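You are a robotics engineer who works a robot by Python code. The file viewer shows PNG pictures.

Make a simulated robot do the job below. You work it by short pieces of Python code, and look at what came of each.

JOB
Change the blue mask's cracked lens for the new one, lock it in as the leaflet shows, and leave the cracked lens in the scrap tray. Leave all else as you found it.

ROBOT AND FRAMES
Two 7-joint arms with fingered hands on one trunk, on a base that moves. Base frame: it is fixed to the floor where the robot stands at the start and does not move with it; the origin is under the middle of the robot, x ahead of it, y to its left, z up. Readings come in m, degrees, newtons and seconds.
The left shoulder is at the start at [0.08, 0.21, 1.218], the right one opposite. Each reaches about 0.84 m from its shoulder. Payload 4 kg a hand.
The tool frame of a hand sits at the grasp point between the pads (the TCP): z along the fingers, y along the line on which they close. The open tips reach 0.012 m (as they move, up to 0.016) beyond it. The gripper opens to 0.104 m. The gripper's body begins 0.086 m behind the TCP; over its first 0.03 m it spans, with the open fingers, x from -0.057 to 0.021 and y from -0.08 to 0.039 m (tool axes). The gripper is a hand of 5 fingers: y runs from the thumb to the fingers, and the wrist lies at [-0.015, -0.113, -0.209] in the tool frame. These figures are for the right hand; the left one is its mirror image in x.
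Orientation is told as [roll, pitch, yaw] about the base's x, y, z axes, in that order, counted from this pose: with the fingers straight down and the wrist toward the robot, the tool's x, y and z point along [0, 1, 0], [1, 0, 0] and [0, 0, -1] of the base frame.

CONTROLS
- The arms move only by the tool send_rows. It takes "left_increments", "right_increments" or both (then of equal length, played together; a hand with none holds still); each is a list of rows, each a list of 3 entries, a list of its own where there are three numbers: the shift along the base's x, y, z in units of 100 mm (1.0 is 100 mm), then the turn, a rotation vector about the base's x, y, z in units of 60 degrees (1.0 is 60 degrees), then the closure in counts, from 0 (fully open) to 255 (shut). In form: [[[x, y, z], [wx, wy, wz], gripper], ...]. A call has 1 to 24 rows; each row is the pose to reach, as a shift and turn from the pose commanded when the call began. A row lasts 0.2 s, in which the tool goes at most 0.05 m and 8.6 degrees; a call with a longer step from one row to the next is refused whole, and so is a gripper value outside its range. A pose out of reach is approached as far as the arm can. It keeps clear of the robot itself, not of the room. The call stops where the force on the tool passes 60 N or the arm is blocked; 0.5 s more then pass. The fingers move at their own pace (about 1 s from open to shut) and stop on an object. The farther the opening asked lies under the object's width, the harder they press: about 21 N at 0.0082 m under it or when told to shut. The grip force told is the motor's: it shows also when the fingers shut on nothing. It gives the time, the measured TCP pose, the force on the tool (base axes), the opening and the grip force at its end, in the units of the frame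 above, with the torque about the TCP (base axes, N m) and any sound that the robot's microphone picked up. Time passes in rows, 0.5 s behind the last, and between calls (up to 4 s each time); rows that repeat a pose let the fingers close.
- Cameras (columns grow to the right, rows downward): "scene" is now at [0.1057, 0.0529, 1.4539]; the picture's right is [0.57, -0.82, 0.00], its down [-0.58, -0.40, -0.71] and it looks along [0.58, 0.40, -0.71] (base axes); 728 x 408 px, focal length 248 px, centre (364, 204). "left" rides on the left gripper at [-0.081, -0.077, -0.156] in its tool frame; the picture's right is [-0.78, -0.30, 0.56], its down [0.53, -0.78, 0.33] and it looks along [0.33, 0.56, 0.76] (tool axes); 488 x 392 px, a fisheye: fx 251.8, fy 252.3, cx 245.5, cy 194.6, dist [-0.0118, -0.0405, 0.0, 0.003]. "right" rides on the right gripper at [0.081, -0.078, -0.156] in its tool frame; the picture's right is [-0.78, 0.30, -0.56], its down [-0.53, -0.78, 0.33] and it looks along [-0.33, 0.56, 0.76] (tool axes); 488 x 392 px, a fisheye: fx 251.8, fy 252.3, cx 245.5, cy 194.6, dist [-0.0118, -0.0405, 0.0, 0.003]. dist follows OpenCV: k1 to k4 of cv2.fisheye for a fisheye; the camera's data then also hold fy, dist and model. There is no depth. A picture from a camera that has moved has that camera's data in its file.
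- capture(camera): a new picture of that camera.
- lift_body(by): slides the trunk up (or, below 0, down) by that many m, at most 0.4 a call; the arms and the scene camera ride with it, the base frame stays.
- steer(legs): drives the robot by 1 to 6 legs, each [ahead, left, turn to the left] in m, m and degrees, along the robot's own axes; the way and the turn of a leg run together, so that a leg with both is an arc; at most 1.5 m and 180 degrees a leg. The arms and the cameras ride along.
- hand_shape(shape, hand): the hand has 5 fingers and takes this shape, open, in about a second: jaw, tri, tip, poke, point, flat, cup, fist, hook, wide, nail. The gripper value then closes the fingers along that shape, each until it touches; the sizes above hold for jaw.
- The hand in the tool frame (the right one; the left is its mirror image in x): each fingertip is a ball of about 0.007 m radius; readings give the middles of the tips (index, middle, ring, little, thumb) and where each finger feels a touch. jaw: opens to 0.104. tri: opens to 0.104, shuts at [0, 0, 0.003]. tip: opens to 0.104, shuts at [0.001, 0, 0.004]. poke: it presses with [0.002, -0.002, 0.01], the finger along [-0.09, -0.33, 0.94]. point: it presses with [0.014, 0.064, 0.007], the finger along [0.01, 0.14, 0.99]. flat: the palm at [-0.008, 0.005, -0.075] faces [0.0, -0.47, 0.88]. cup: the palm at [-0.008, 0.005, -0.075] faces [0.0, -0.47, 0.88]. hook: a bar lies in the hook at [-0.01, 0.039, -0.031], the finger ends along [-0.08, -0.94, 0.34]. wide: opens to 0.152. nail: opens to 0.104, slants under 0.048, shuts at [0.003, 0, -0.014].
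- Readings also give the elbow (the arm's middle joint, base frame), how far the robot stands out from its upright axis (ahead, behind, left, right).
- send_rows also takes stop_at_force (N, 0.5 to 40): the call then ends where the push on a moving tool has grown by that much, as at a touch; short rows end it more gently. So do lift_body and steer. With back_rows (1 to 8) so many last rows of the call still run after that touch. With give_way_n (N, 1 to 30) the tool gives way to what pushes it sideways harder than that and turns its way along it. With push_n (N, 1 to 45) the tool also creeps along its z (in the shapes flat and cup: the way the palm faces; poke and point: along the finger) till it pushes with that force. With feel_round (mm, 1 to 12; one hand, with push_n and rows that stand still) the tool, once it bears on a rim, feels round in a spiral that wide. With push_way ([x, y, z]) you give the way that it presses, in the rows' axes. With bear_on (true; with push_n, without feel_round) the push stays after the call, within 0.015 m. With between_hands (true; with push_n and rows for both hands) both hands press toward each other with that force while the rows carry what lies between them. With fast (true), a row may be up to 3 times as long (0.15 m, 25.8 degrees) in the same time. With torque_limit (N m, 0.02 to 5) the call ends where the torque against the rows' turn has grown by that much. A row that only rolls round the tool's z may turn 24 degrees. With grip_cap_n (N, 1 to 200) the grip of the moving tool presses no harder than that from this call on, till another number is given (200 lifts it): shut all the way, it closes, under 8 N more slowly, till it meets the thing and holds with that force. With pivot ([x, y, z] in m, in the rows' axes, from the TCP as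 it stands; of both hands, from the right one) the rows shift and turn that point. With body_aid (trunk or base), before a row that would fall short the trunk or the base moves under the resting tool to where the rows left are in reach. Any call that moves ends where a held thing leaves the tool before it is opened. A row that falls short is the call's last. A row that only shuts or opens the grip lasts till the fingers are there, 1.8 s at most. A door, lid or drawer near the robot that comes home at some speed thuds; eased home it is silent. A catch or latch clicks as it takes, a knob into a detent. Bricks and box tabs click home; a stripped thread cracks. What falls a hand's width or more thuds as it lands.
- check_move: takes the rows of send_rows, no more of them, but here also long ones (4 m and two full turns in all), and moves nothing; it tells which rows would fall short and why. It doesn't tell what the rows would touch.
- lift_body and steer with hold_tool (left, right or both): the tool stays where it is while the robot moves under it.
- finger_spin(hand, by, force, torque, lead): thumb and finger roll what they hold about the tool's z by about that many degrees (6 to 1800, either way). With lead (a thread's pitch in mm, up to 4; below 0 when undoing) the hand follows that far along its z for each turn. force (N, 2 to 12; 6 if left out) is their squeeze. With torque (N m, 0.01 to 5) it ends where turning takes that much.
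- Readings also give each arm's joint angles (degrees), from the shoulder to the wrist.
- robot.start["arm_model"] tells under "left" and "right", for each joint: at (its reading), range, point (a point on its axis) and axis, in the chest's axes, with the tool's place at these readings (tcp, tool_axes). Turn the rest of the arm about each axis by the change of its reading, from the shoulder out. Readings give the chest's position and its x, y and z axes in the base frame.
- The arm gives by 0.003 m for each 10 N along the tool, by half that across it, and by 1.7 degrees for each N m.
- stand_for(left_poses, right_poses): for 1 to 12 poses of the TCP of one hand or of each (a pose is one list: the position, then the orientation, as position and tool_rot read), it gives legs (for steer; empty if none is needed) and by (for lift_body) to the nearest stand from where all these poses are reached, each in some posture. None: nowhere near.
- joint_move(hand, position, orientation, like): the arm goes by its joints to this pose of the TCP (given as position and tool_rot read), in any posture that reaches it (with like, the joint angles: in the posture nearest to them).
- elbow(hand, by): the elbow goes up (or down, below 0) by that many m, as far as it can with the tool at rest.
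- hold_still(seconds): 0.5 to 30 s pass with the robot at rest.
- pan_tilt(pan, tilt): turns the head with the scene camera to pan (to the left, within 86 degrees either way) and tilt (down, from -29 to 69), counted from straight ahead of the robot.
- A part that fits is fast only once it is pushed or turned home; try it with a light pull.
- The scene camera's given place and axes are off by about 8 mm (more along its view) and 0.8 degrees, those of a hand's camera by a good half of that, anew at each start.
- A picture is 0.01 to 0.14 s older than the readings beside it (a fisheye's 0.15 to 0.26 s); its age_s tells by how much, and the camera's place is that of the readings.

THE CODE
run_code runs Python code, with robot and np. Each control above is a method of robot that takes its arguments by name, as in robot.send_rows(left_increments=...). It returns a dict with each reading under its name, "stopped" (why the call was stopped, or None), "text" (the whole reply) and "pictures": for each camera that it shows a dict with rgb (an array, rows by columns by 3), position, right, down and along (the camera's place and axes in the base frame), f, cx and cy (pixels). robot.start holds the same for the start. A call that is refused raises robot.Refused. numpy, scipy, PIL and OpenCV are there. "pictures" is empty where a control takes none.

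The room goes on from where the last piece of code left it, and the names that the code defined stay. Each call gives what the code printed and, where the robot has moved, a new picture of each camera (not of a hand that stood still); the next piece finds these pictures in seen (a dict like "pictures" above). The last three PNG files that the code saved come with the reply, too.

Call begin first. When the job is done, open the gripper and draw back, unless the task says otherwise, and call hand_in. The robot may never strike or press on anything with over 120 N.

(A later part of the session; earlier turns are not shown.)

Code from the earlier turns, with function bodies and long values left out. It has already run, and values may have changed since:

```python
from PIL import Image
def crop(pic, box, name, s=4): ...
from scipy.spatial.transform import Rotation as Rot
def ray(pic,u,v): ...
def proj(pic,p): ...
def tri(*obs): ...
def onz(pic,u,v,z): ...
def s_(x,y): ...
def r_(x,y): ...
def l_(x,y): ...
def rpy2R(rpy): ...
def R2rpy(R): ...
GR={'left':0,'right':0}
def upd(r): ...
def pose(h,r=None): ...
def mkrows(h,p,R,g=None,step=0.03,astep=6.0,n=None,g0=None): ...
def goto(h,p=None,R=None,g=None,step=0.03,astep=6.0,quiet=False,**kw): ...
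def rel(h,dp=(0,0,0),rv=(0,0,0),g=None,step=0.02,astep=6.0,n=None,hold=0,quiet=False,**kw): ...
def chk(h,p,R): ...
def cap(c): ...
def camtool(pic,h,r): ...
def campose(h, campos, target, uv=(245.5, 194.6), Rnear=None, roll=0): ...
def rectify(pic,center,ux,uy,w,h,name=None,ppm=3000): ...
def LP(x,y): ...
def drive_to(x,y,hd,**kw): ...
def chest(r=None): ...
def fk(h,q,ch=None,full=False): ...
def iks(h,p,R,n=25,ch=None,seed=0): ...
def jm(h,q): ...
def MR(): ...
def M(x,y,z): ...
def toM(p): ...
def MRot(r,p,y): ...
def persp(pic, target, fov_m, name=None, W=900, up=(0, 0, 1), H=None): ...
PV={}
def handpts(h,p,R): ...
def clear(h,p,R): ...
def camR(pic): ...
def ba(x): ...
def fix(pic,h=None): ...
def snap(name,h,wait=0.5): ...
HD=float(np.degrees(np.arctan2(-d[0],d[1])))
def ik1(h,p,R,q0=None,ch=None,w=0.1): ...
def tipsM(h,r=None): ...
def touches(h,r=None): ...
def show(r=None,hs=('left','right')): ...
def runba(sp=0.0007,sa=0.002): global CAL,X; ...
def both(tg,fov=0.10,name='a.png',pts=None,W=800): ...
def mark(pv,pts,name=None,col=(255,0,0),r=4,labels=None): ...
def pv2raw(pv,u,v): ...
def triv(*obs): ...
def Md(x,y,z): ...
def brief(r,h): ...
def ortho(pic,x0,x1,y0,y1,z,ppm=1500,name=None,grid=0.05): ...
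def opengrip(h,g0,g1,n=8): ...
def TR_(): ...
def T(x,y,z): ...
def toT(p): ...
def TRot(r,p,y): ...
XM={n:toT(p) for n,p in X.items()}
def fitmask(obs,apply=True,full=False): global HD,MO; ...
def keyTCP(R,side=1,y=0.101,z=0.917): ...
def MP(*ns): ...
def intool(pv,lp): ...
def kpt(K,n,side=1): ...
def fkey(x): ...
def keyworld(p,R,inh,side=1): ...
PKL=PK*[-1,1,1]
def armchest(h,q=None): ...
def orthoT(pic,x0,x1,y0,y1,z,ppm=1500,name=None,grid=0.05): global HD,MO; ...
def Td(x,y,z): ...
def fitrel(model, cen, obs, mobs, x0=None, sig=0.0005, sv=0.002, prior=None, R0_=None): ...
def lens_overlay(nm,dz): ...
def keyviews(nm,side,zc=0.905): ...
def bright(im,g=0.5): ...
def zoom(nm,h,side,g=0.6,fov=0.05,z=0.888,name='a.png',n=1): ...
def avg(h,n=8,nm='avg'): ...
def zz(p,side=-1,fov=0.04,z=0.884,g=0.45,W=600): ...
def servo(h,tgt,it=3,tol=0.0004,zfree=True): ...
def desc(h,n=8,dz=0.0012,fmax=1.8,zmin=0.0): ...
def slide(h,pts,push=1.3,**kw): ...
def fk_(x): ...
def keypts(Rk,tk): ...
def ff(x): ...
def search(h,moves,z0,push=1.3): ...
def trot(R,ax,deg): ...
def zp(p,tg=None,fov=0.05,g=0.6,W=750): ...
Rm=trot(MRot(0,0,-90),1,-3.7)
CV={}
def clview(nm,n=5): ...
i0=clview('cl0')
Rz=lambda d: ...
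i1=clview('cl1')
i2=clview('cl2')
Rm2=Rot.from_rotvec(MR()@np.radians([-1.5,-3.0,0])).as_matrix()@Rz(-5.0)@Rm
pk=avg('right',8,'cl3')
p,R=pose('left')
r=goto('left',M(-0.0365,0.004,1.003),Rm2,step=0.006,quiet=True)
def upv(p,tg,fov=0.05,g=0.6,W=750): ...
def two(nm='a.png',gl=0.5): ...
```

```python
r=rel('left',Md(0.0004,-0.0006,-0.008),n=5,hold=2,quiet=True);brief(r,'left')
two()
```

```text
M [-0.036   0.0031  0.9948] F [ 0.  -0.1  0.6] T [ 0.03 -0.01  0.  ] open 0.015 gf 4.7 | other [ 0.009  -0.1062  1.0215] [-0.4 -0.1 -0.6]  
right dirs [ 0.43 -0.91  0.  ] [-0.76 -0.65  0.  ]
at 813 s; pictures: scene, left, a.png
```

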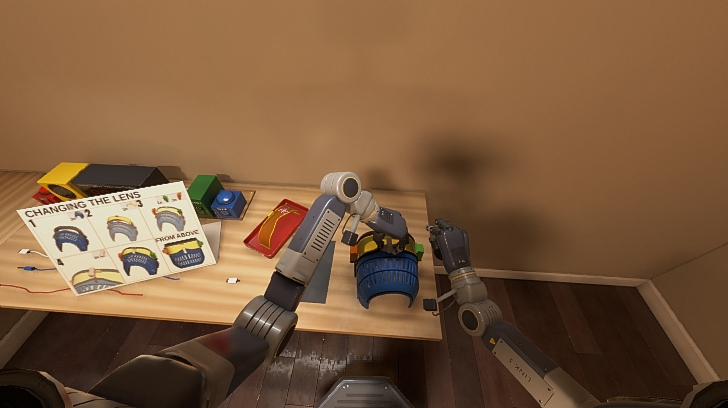

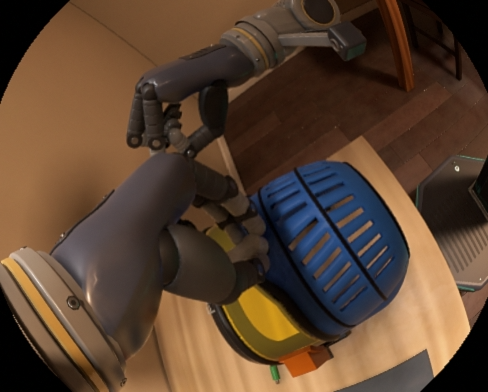

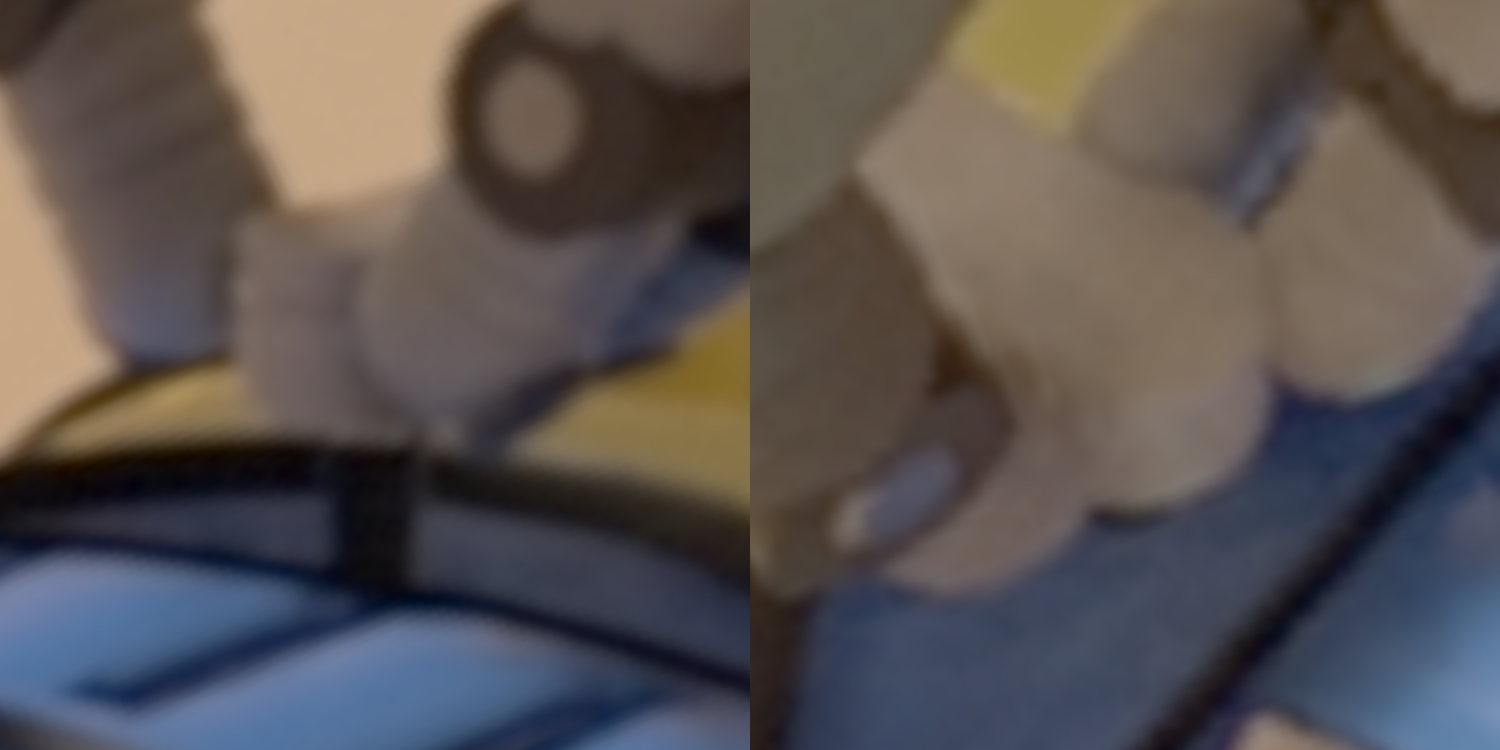

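```python
for i in range(10):
    r=rel('left',(0,0,-0.0011),n=1,hold=2,quiet=True);f=brief(r,'left')
    if f[2]>1.6 or r.get('heard') or np.hypot(*f[:2])>2.5: break
print(touches('left'))
two()
```

```text
M [-0.0368  0.0029  0.9932] F [-0.2 -0.1  0.3] T [0.   0.   0.02] open 0.015 gf 5.3 | other [ 0.009  -0.1062  1.0215] [ 0.1  0.  -0.1]  
M [-0.0354  0.0023  0.9925] F [ 0.7 -0.1 -0.6] T [-0.04  0.01  0.01] open 0.015 gf 4.4 | other [ 0.009  -0.1062  1.0215] [ 0.4  0.1 -0.2]  
M [-0.0357  0.003   0.9923] F [ 0.6 -0.1  0.2] T [ 0.01 -0.01  0.03] open 0.0149 gf 4.8 | other [ 0.009  -0.1061  1.0215] [-0.  -0.4  0.2]  
M [-0.036   0.0045  0.9907] F [-0.3 -0.2  0. ] T [ 0.05 -0.    0.03] open 0.0149 gf 4.8 | other [ 0.009  -0.1062  1.0215] [-0.1  0.1 -0.2]  
M [-0.0364  0.0029  0.9888] F [ 0.3 -0.3 -0.2] T [ 0.05 -0.02 -0.01] open 0.0149 gf 5.0 | other [ 0.009  -0.106   1.0216] [ 0.1 -0.1 -0.6]  
M [-0.0364  0.0031  0.9883] F [-0.5  0.3  0.3] T [0.   0.01 0.  ] open 0.0149 gf 5.1 | other [ 0.009  -0.1061  1.0215] [-0.2 -0.4 -0.2]  
M [-0.0359  0.0031  0.9873] F [-0.1 -0.2  0.2] T [ 0.01 -0.03  0.  ] open 0.0149 gf 5.1 | other [ 0.009  -0.1062  1.0215] [-0.6 -0.6 -0.2]  
M [-0.0358  0.004   0.9869] F [0.2 0.5 0.5] T [ 0.    0.05 -0.02] open 0.0149 gf 4.9 | other [ 0.0089 -0.1059  1.0216] [-0.3  0.1  0.2]  
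M [-0.036   0.0043  0.9873] F [-0.1  0.4  2.1] T [-0.04  0.05 -0.02] open 0.0138 gf 7.2 | other [ 0.0088 -0.106   1.0217] [ 0.2  0.  -0.2]  
{'I': ([-0.0097, 0.0124, 0.0081], [-0.0469, -0.0074, 0.9796]), 'M': ([0.0075, 0.0091, 0.0028], [-0.0294, -0.0055, 0.9846]), 'T': ([-0.0013, -0.0057, 0.0031], [-0.0369, 0.01, 0.9841])}
right dirs [ 0.42 -0.91  0.  ] [-0.76 -0.65  0.  ]
at 822 s; pictures: scene, left, a.png
```

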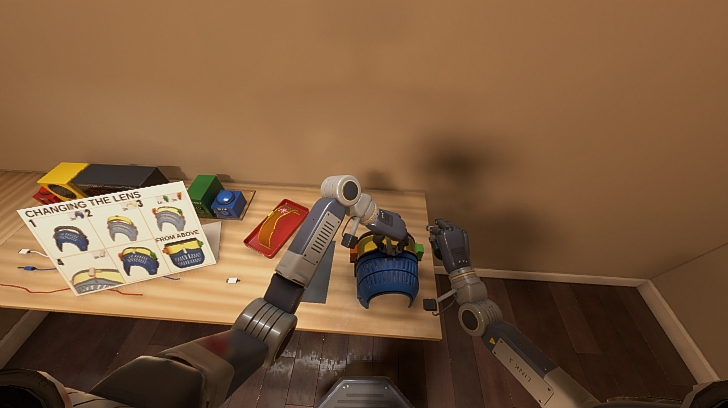

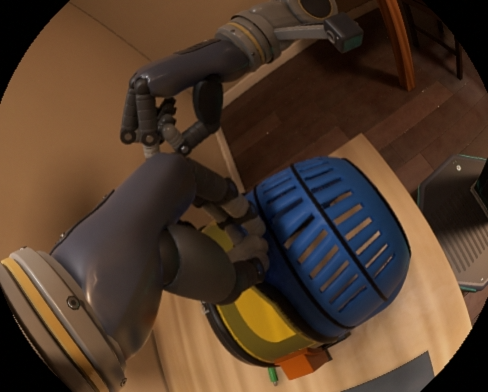

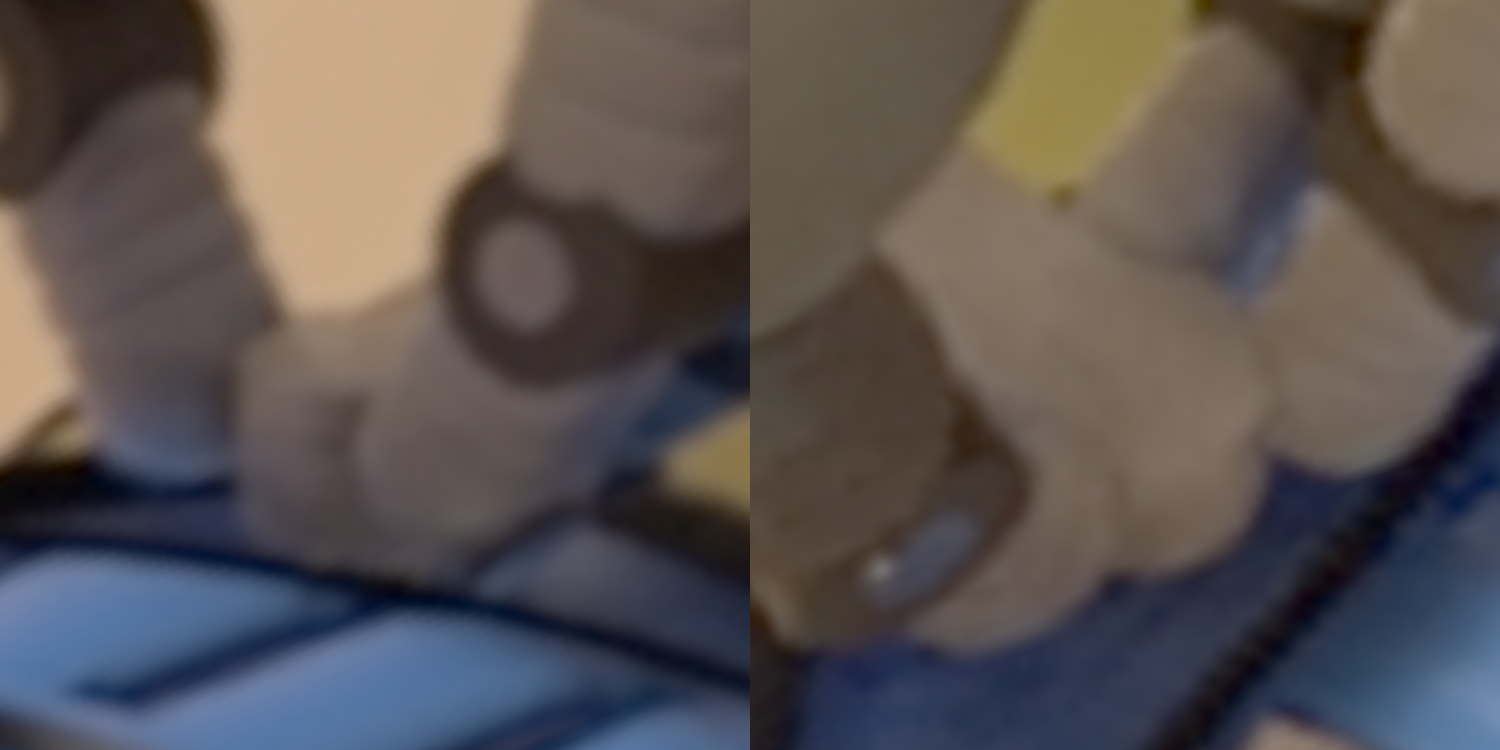

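```python
r=rel('left',(0,0,0.0008),n=1,hold=1,quiet=True);brief(r,'left')
r=opengrip('left',222,170,10);brief(r,'left');print(r.get('left_touch'))
r=rel('left',(0,0,0.02),step=0.004,quiet=True);brief(r,'left')
r=rel('left',Md(0.02,0.0,0.03),step=0.01,hold=1,quiet=True);brief(r,'left')
pr=avg('right',5,'cr');pl_=avg('left',5,'cl')
PV['cr']=upv(pr,M(-0.02,0.0,0.982),0.08,0.6,900);PV['cl']=zp(pl_,M(-0.02,0,0.982),0.12,0.7,900)
Image.fromarray(PV['cr']['rgb']).save('a.png')
mark(PV['cl'],[M(*XM[n]) for n in('cC','cFL','cFR','tNL','tNR','tFL','tFR')],'b.png',r=3)
mark(PV['cr'],[M(*XM[n]) for n in('cC','cFL','cFR','tNL','tNR','tFL','tFR')],'a.png',r=3)
```

```text
M [-0.0361  0.0044  0.9873] F [-0.1 -0.3  2.5] T [-0.02  0.04 -0.01] open 0.0139 gf 7.0 | other [ 0.009  -0.1061  1.0215] [ 0.2 -0.3  0.4]  
M [-0.0361  0.0043  0.9866] F [0.3 0.1 1.4] T [-0.06  0.02  0.01] open 0.0361 gf 0.0 | other [ 0.009  -0.1062  1.0216] [ 0.  -0.1  0. ]  
[[-0.0127, 0.0266, 0.0119], None, None, None, None]
M [-0.0351  0.0031  1.0047] F [-0.8  0.2 -0.6] T [ 0.   -0.02 -0.02] open 0.0345 gf 0.0 | other [ 0.009  -0.1062  1.0215] [-1.9 -0.3 -0.4]  
M [-0.017   0.0035  1.0363] F [-0.4 -0.5  0.8] T [ 0.03  0.01 -0.01] open 0.0345 gf 0.1 | other [ 0.0089 -0.1062  1.0216] [ 0.1 -0.  -0.1]
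at 829 s; pictures: scene, left, b.png, a.png
```

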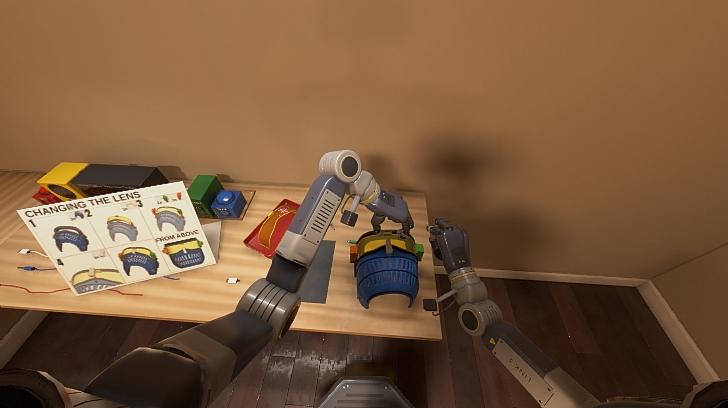

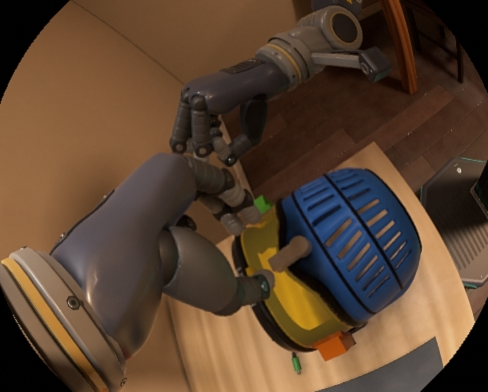

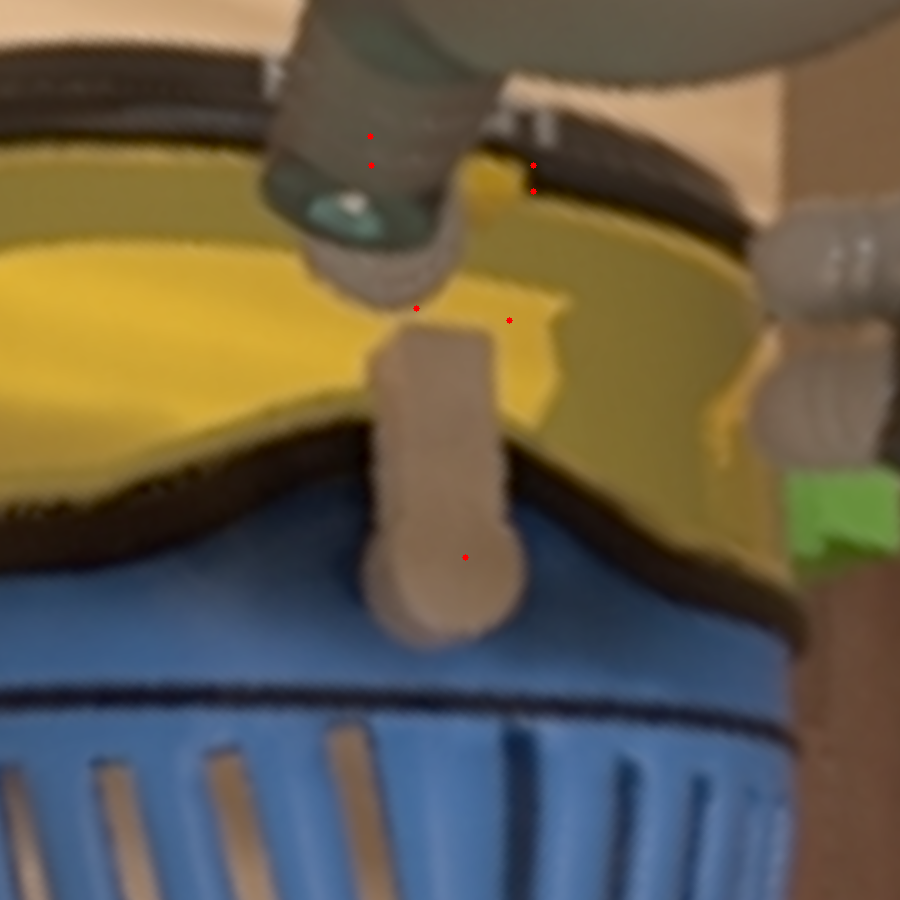

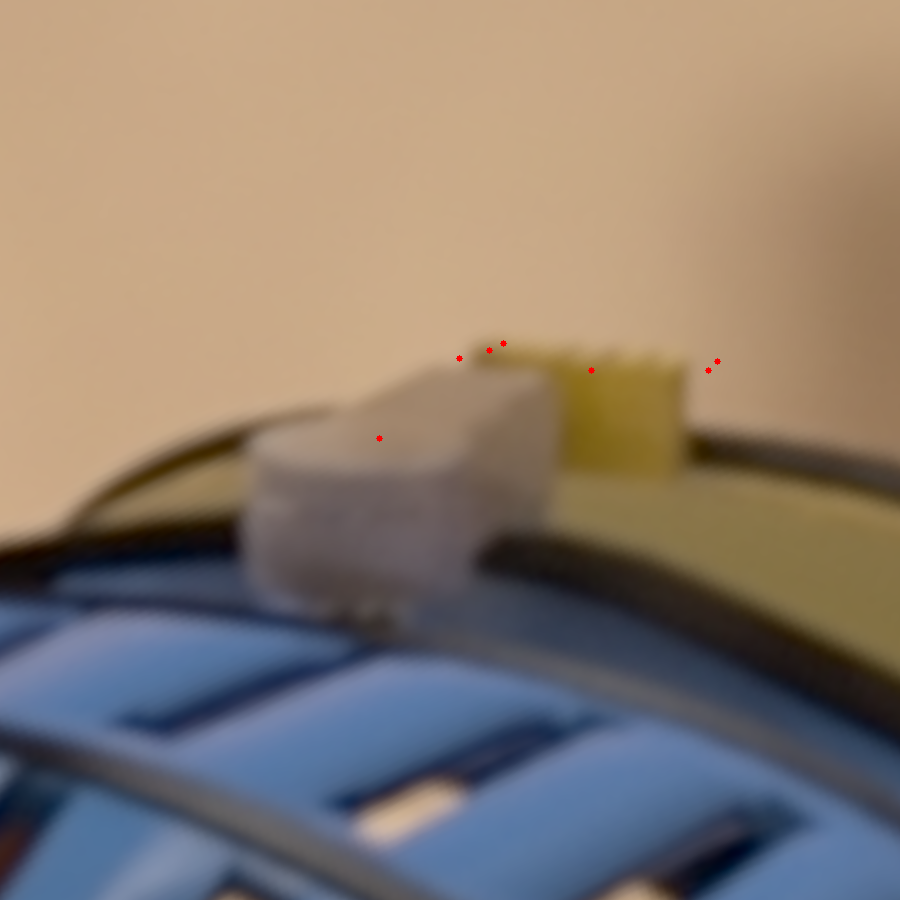

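```python
hubM=np.array(onz(PV['cl'],462,570,0.9867));print(toM(hubM))
r=rel('left',(0,0,0.02),quiet=True)
r=upd(robot.hand_shape(shape='poke',hand='left'));GR['left']=0
Rq=MRot(0,0,-85)
tgt=hubM+Md(0.001,0,0)-Rq@PKL
r=goto('left',tgt+[0,0,0.02],Rq,step=0.01,quiet=True);show(r,('left',))
r=goto('left',tgt+[0,0,0.006],Rq,step=0.004,quiet=True);show(r,('left',))
two(gl=0.6)
```

```text
[-0.0373  0.0002  0.9867]
t 833.0 stopped: None
  left M [-0.0334 -0.0009  1.0159] [-0.1, -0.1, -84.8] F [0.6 0.1 0.9] T [-0.01 -0.03 -0.03] open 0.0 gf 0.1 J [-12, 35, -15, 80, 39, -90, -49]
t 834.1 stopped: None
  left M [-0.0346 -0.002   1.0033] [0.0, -0.1, -85.4] F [ 0.6 -0.1  0.4] T [ 0.04 -0.01  0.02] open 0.0 gf 0.1 J [-12, 34, -16, 78, 39, -88, -50]
right dirs [ 0.43 -0.91  0.  ] [-0.59 -0.81  0.  ]
at 836 s; pictures: scene, left, a.png
```

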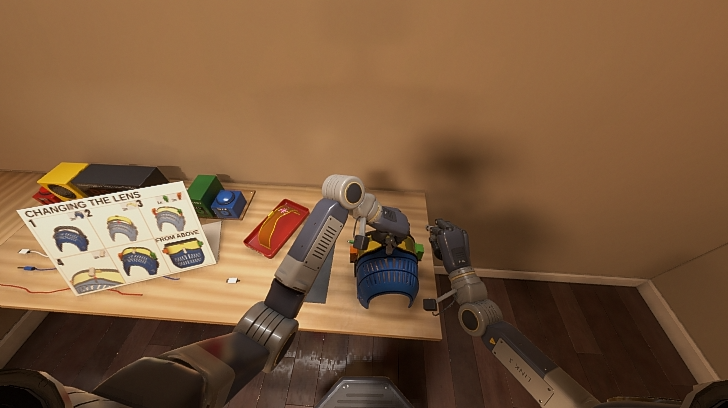

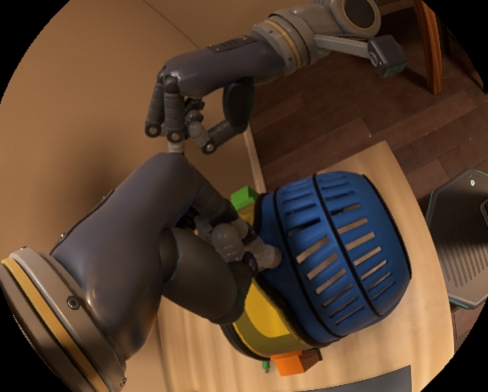

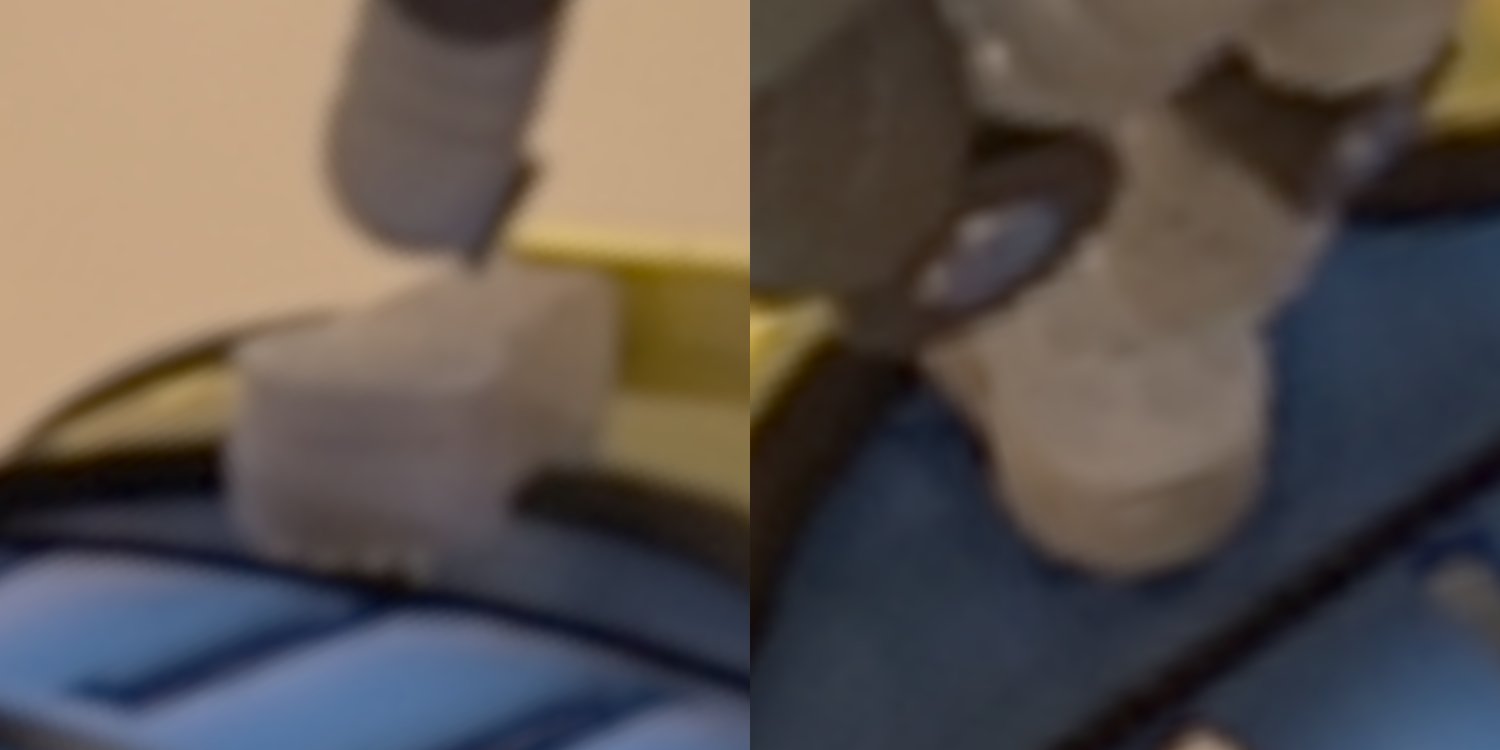

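```python
r=rel('left',Md(0.0,0.0062,0),n=3,hold=2,quiet=True);brief(r,'left')
for i in range(14):
    r=rel('left',(0,0,-0.0011),n=1,hold=2,quiet=True);f=brief(r,'left')
    if f[2]>11 or r.get('heard') or np.hypot(*f[:2])>4: break
print(touches('left'))
two(gl=0.6)
```

```text
M [-0.0347  0.0041  1.0036] F [-0.2  0.1  0.4] T [-0.01  0.01  0.01] open 0.0 gf 0.0 | other [ 0.009  -0.1062  1.0215] [ 0.  -0.4 -0.4]  
M [-0.0359  0.0044  1.0024] F [ 0.   0.  -0.1] T [-0.05  0.01  0.  ] open 0.0 gf 0.1 | other [ 0.009  -0.1061  1.0215] [0.5 0.2 0.4]  
M [-0.0348  0.0046  1.0021] F [0.1 0.1 0.4] T [-0.01  0.02 -0.03] open 0.0 gf 0.1 | other [ 0.0091 -0.1061  1.0215] [ 0.2 -0.4 -0.3]  
M [-0.0348  0.0042  0.9995] F [ 0.  -0.2  0.2] T [ 0.01  0.01 -0.01] open 0.0 gf 0.1 | other [ 0.0091 -0.1061  1.0215] [-0.1  0.5  0.1]  
M [-0.0347  0.0042  0.999 ] F [-0.1  0.3  0.3] T [-0.02  0.02  0.01] open 0.0 gf 0.0 | other [ 0.009  -0.1062  1.0215] [ 0.2 -0.1  0. ]  
M [-0.0347  0.0066  0.9981] F [-0.2 -0.1 -0.1] T [ 0.02 -0.04  0.  ] open 0.0 gf 0.2 | other [ 0.0091 -0.1061  1.0215] [ 0.6 -0.1  0.2]  
M [-0.0344  0.0047  0.9985] F [-0.2  0.3  0.2] T [ 0.   -0.02  0.  ] open 0.0 gf 0.2 | other [ 0.0089 -0.1062  1.0216] [ 0.   0.3 -0.2]  
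M [-0.0341  0.005   0.9982] F [0.2 0.6 1.2] T [-0.03 -0.02 -0.01] open 0.0 gf 0.1 | other [ 0.0089 -0.106   1.0216] [ 0.4 -0.   0.2]  
M [-0.0346  0.005   0.9966] F [-0.6  0.4  5. ] T [-0.05  0.01 -0.01] open 0.0 gf 0.0 | other [ 0.0087 -0.1059  1.0216] [-0.1 -0.3  0.1] {'heard': 'snap'} 
{'I': ([-0.0053, 0.0023, 0.0094], [-0.0397, 0.0022, 0.9872])}
right dirs [ 0.42 -0.91  0.  ] [-0.64 -0.77  0.  ]
at 846 s; pictures: scene, left, a.png
```

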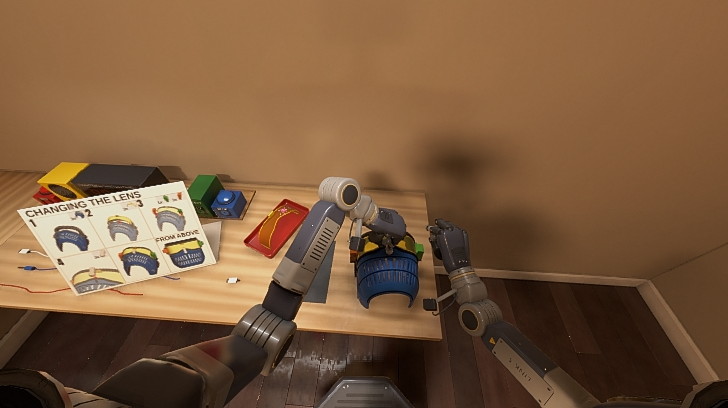

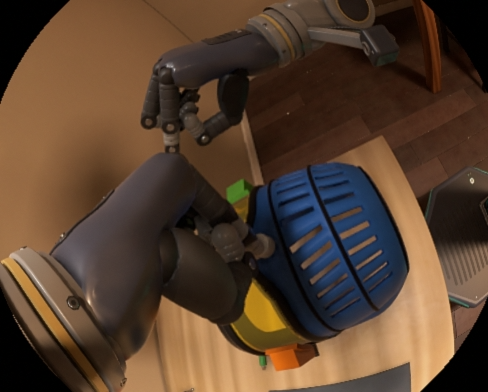

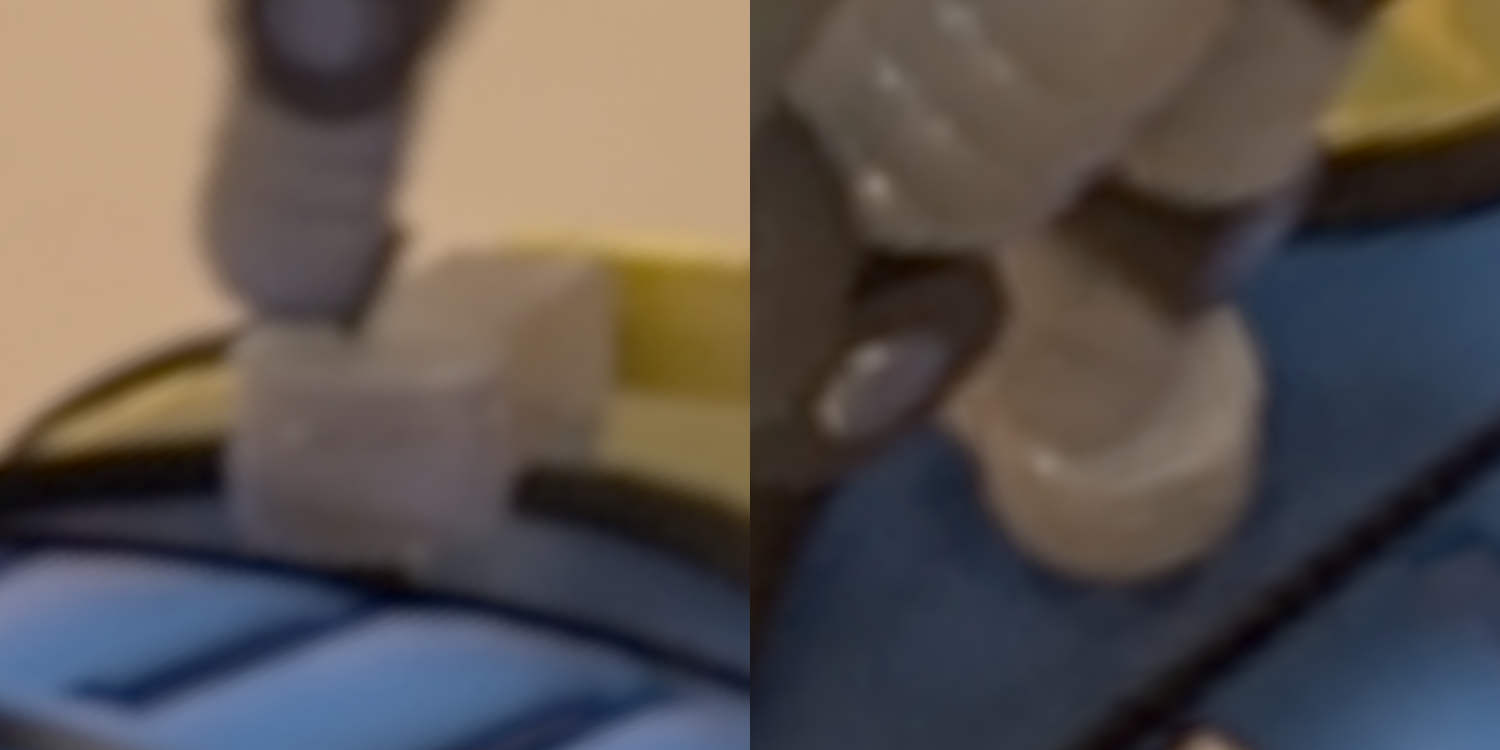

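```python
r=rel('left',(0,0,0.012),step=0.003,quiet=True);brief(r,'left')
r=rel('left',(0,0,0.035),quiet=True)
r=upd(robot.hand_shape(shape='tri',hand='left'));GR['left']=0
Rq=MRot(0,0,-90)
r=goto('left',M(-0.0368,0.003,1.015),Rq,g=165,step=0.01,quiet=True);r=rel('left',(0,0,0),n=1,hold=3,quiet=True)
r=goto('left',M(-0.0368,0.003,0.995),Rq,step=0.004,quiet=True);brief(r,'left')
r=desc('left',7,dz=0.0011,fmax=1.0,zmin=0.9888)
print(touches('left'))
two(gl=0.6)
```

```text
M [-0.0341  0.0052  1.0074] F [-0.   0.3  0. ] T [-0.01 -0.07 -0.01] open 0.0 gf 0.1 | other [ 0.009  -0.1062  1.0216] [-1.9  0.4  0.2]  
M [-0.0358  0.0025  0.9952] F [ 0.4 -0.4 -0.2] T [-0.01  0.01 -0.03] open 0.0379 gf 0.1 | other [ 0.009  -0.1062  1.0215] [0.3 0.7 0.4]  
M [-0.037   0.0034  0.992 ] F [-0.3 -0.3  0. ] T [-0.01  0.    0.01] open 0.0379 gf 0.2 | other [ 0.0089 -0.1062  1.0216] [ 0.1  0.1 -0.2]  
M [-0.0369  0.0034  0.9922] F [-0.1  0.1  0.1] T [-0.02 -0.04  0.01] open 0.0379 gf 0.0 | other [ 0.0091 -0.1061  1.0215] [-0.5  0.1  0.2]  
M [-0.0368  0.0035  0.9917] F [ 0.2  0.  -0.1] T [-0.01  0.    0.04] open 0.0379 gf 0.0 | other [ 0.0091 -0.1061  1.0215] [-0.3  0.1 -0.2]  
M [-0.0355  0.0035  0.99  ] F [ 0.1 -0.2  0.2] T [ 0.02 -0.02  0.04] open 0.0379 gf 0.0 | other [ 0.009  -0.1062  1.0215] [ 0.  -0.5  0.3]  
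M [-0.0364  0.0046  0.9915] F [-0.   0.1  0.2] T [ 0.03  0.02 -0.01] open 0.0379 gf 0.0 | other [ 0.009  -0.1062  1.0215] [-0.2  0.1  0.1]  
M [-0.0358  0.0026  0.9877] F [ 0.2 -0.1 -0.1] T [ 0.02 -0.02  0.02] open 0.0379 gf 0.1 | other [ 0.009  -0.1062  1.0215] [ 0.1 -0.   0.4]  
None
right dirs [ 0.43 -0.91  0.  ] [-0.67 -0.74  0.  ]
at 859 s; pictures: scene, left, a.png
```

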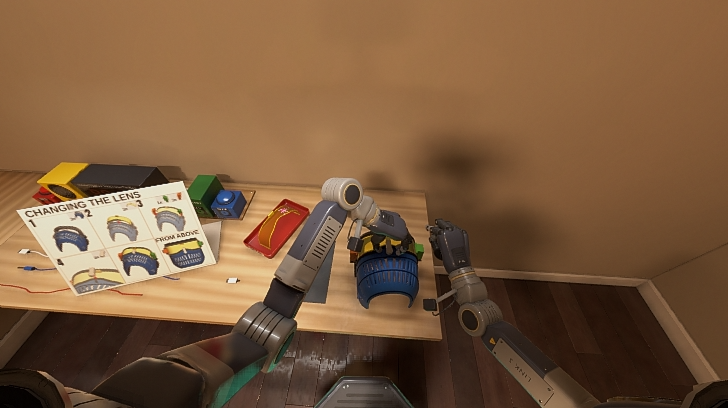

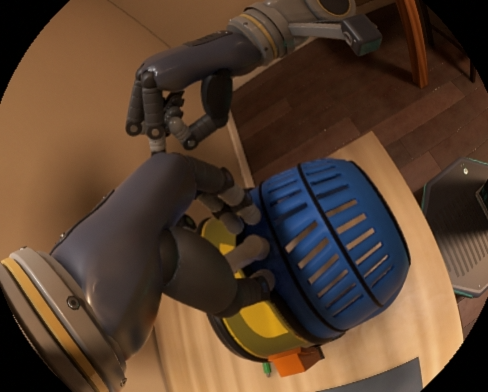

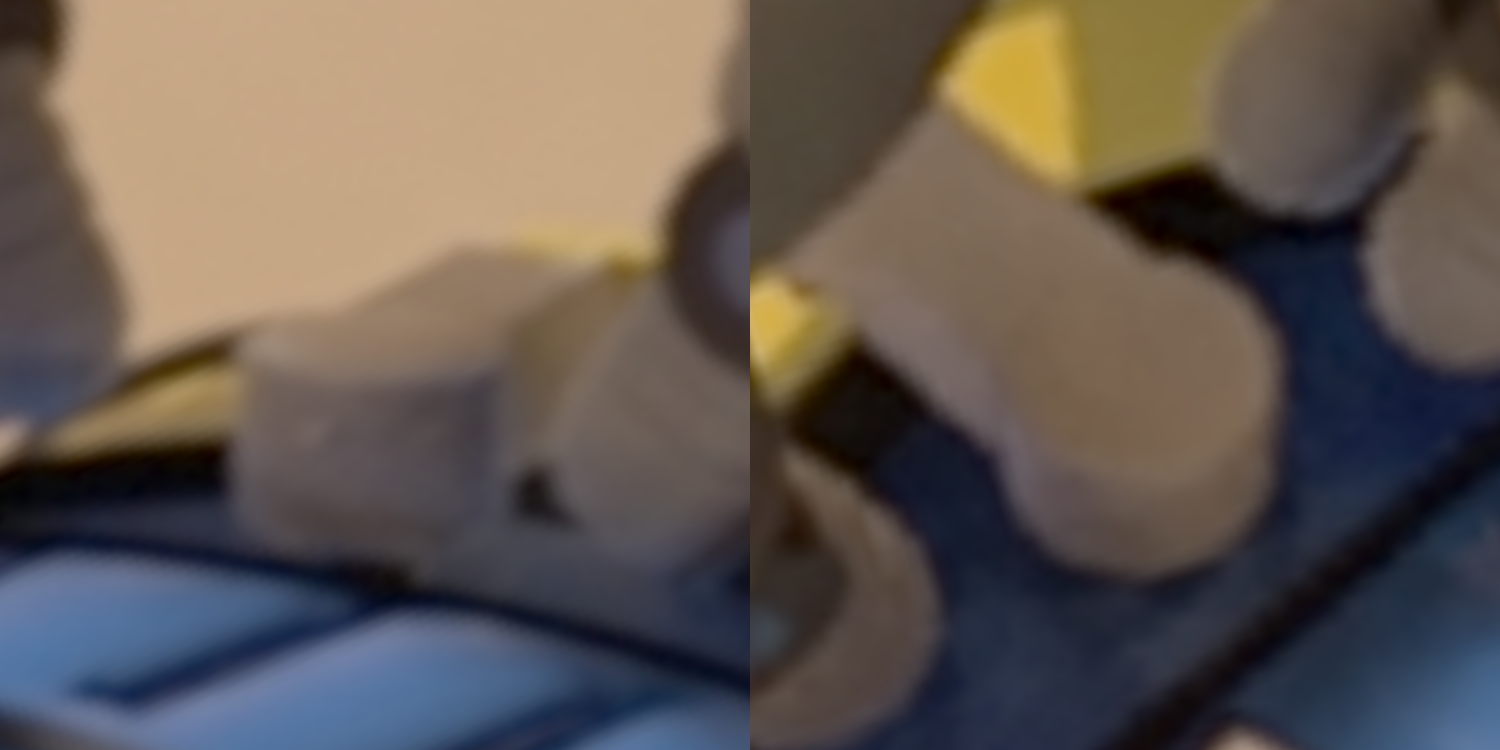

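```python
rows=[[[0,0,0],[0,0,0],int(g)] for g in list(np.linspace(172,215,9))+[235,255,255,255]]
r=upd(robot.send_rows(left_increments=rows,grip_cap_n=6));GR['left']=255;brief(r,'left');print(r.get('left_touch'))
up=0
for i in range(6):
    r=rel('left',(0,0,0.0006),n=1,hold=2,quiet=True);f=brief(r,'left');up+=0.0006
    if f[2]<-1.3 or r.get('heard'): break
two(gl=0.6)
r=rel('left',(0,0,-up*0.7),n=1,hold=2,quiet=True);brief(r,'left')
r=opengrip('left',222,160,10);brief(r,'left');print(r.get('left_touch'))
r=rel('left',(0,0,0.02),step=0.004,quiet=True);brief(r,'left')
r=rel('left',Md(0.02,0.0,0.03),step=0.01,hold=1,quiet=True);brief(r,'left')
pr=avg('right',5,'cr');pl_=avg('left',5,'cl')
PV['cr']=upv(pr,M(-0.02,0.0,0.982),0.08,0.6,900);PV['cl']=zp(pl_,M(-0.02,0,0.982),0.12,0.7,900)
mark(PV['cl'],[M(*XM[n]) for n in('cC','cFL','cFR','tNL','tNR','tFL','tFR')],'b.png',r=3)
mark(PV['cr'],[M(*XM[n]) for n in('cC','cFL','cFR','tNL','tNR','tFL','tFR')],'c.png',r=3)
```

```text
M [-0.0357  0.003   0.9877] F [0.  0.5 0. ] T [-0.   -0.04 -0.03] open 0.0167 gf 6.0 | other [ 0.009  -0.106   1.0215] [-0.1  0.   0. ]  
[[-0.0059, 0.0086, 0.0027], [0.0079, 0.0087, 0.0026], None, None, [-0.0012, -0.007, 0.0018]]
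M [-0.0357  0.0029  0.9877] F [ 0.4  1.3 -0.1] T [-0.    0.03 -0.02] open 0.0167 gf 6.3 | other [ 0.009  -0.106   1.0215] [ 0.7 -0.1 -0.2]  
M [-0.036   0.0031  0.9886] F [ 0.   0.4 -1.6] T [ 0.    0.   -0.04] open 0.0168 gf 6.4 | other [ 0.0091 -0.1061  1.0215] [-0.1 -0.1  0.1]  
right dirs [ 0.42 -0.91  0.  ] [-0.68 -0.74  0.  ]
M [-0.036   0.003   0.9885] F [ 0.6  0.7 -0.2] T [-0.02 -0.   -0.06] open 0.0143 gf 3.8 | other [ 0.009  -0.1061  1.0215] [-0.   0.4  0.5]  
M [-0.0361  0.003   0.9884] F [ 0.2 -0.   0. ] T [ 0.03  0.   -0.04] open 0.0383 gf 0.1 | other [ 0.009  -0.1062  1.0215] [-0.2  0.   0.2]  
None
M [-0.0354  0.0028  1.0084] F [-0.9  0.7  0.5] T [0.01 0.02 0.  ] open 0.0386 gf 0.0 | other [ 0.0089 -0.1062  1.0215] [-0.6 -0.  -0.5]  
M [-0.0173  0.0033  1.0377] F [ 0.4 -0.  -0.3] T [-0.02  0.01 -0.03] open 0.0386 gf 0.2 | other [ 0.0091 -0.1062  1.0215] [-0.5 -0.1 -0.3]
at 875 s; pictures: scene, left, a.png, b.png, c.png
```

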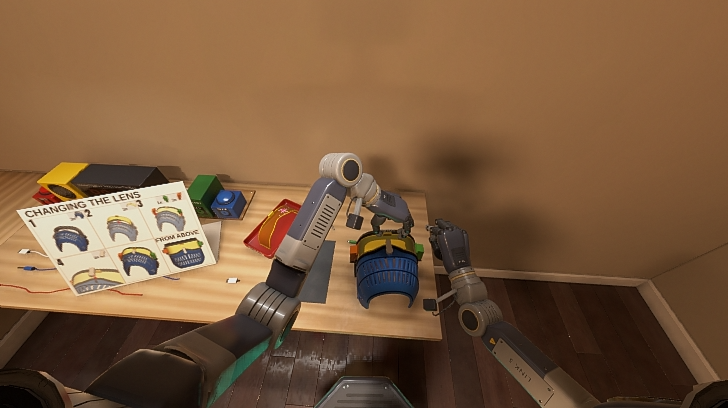

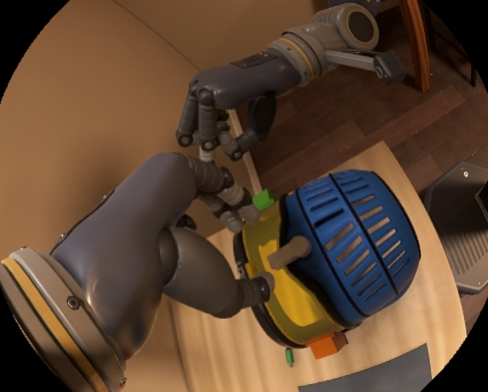

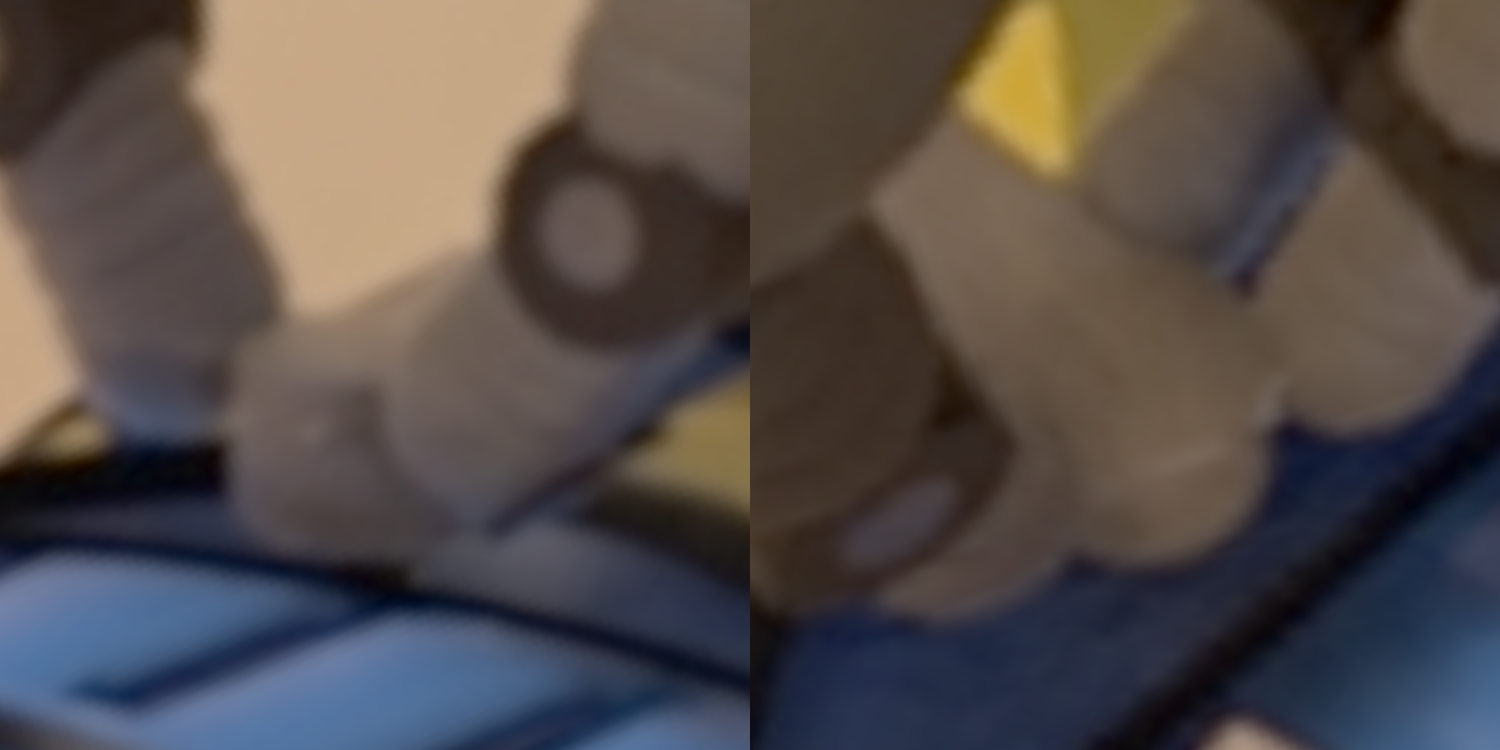

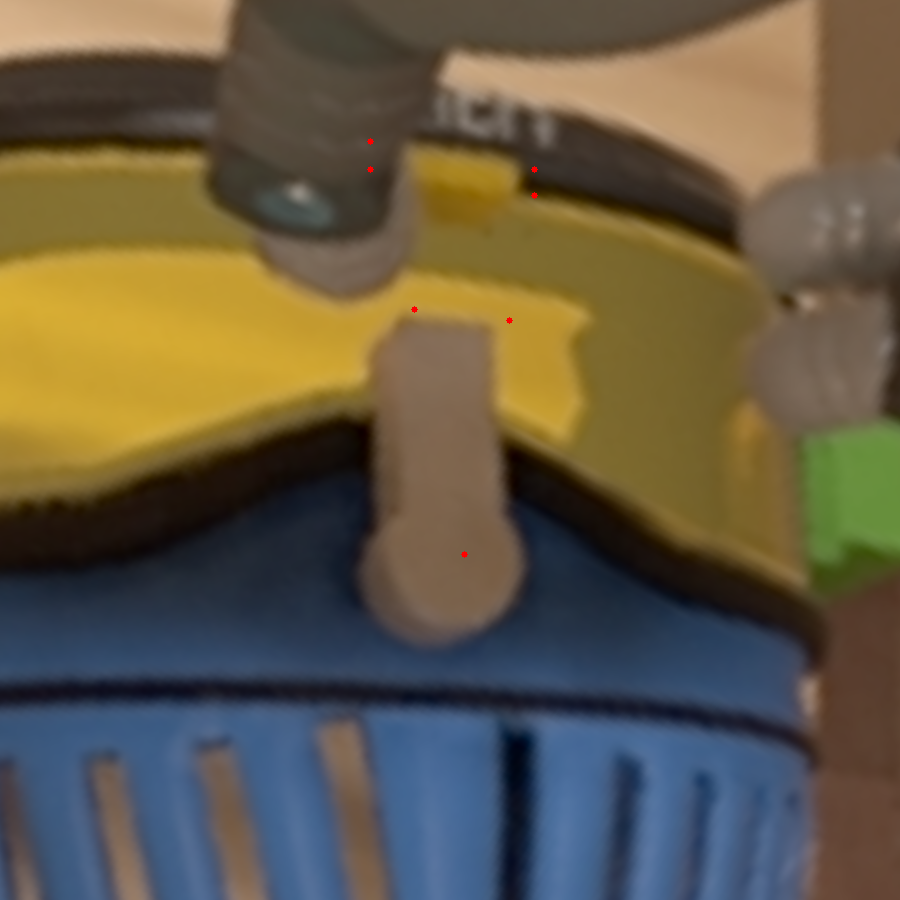

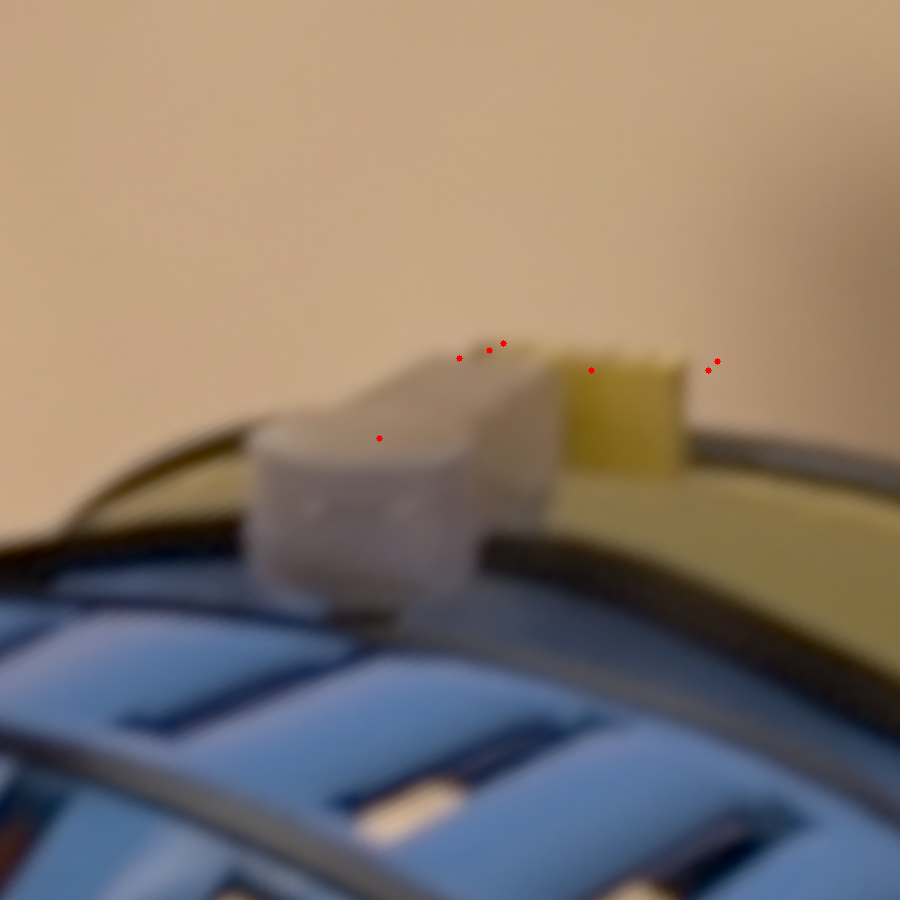

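```python
r=goto('right',M(-0.02,-0.20,1.08),None,step=0.02,quiet=True);show(r,('right',));print(armchest('right'))
r=goto('left',M(0.02,0.06,1.10),MRot(0,-5,-70),step=0.02,astep=4,quiet=True);show(r,('left',));print(armchest('left'))
pl_=avg('left',4,'fin1');PV['fin1']=zp(pl_,M(-0.02,0,0.93),0.32,0.8,1000);Image.fromarray(PV['fin1']['rgb']).save('a.png')
r=goto('left',T(0.08,0.30,1.08),TRot(0,-20,-25),step=0.02,astep=4,quiet=True);show(r,('left',));print(armchest('left'))
pl_=avg('left',4,'fin2');PV['fin2']=zp(pl_,T(0.148,0.411,0.80),0.32,0.9,900);Image.fromarray(PV['fin2']['rgb']).save('b.png')
ps=avg('scene',3,'finS');Image.fromarray(ps['rgb'][170:310,5:235]).resize((1380,840),Image.LANCZOS).save('c.png')
```

```text
t 877.4 stopped: None
  right M [-0.0195 -0.1996  1.0768] [9.6, -62.1, 5.7] F [-0.3  0.3 -0.1] T [-0.    0.02  0.01] open 0.0001 gf 0.1 J [-79, -58, 48, 101, -120, -38, 170]
('elbow', [0.014, -0.465, -0.149], 'wrist', [0.258, -0.34, -0.272])
t 879.0 stopped: None
  left M [0.0213 0.0588 1.1011] [-0.1, -4.9, -70.3] F [ 0.4 -0.7  0.8] T [0.02 0.02 0.02] open 0.0386 gf 0.0 J [-5, 42, -9, 84, 40, -96, -40]
('elbow', [0.263, 0.194, -0.236], 'wrist', [0.485, 0.124, -0.045])
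t 883.1 stopped: None
  left M [0.1003 0.2909 1.0786] [-0.2, -20.1, -29.3] F [-0.8  0.4  0.4] T [-0.   -0.01  0.01] open 0.0386 gf 0.0 J [14, 30, 6, 89, 37, -77, -42]
('elbow', [0.207, 0.238, -0.269], 'wrist', [0.443, 0.328, -0.106])
at 885 s; pictures: scene, right, left, a.png, b.png, c.png
```

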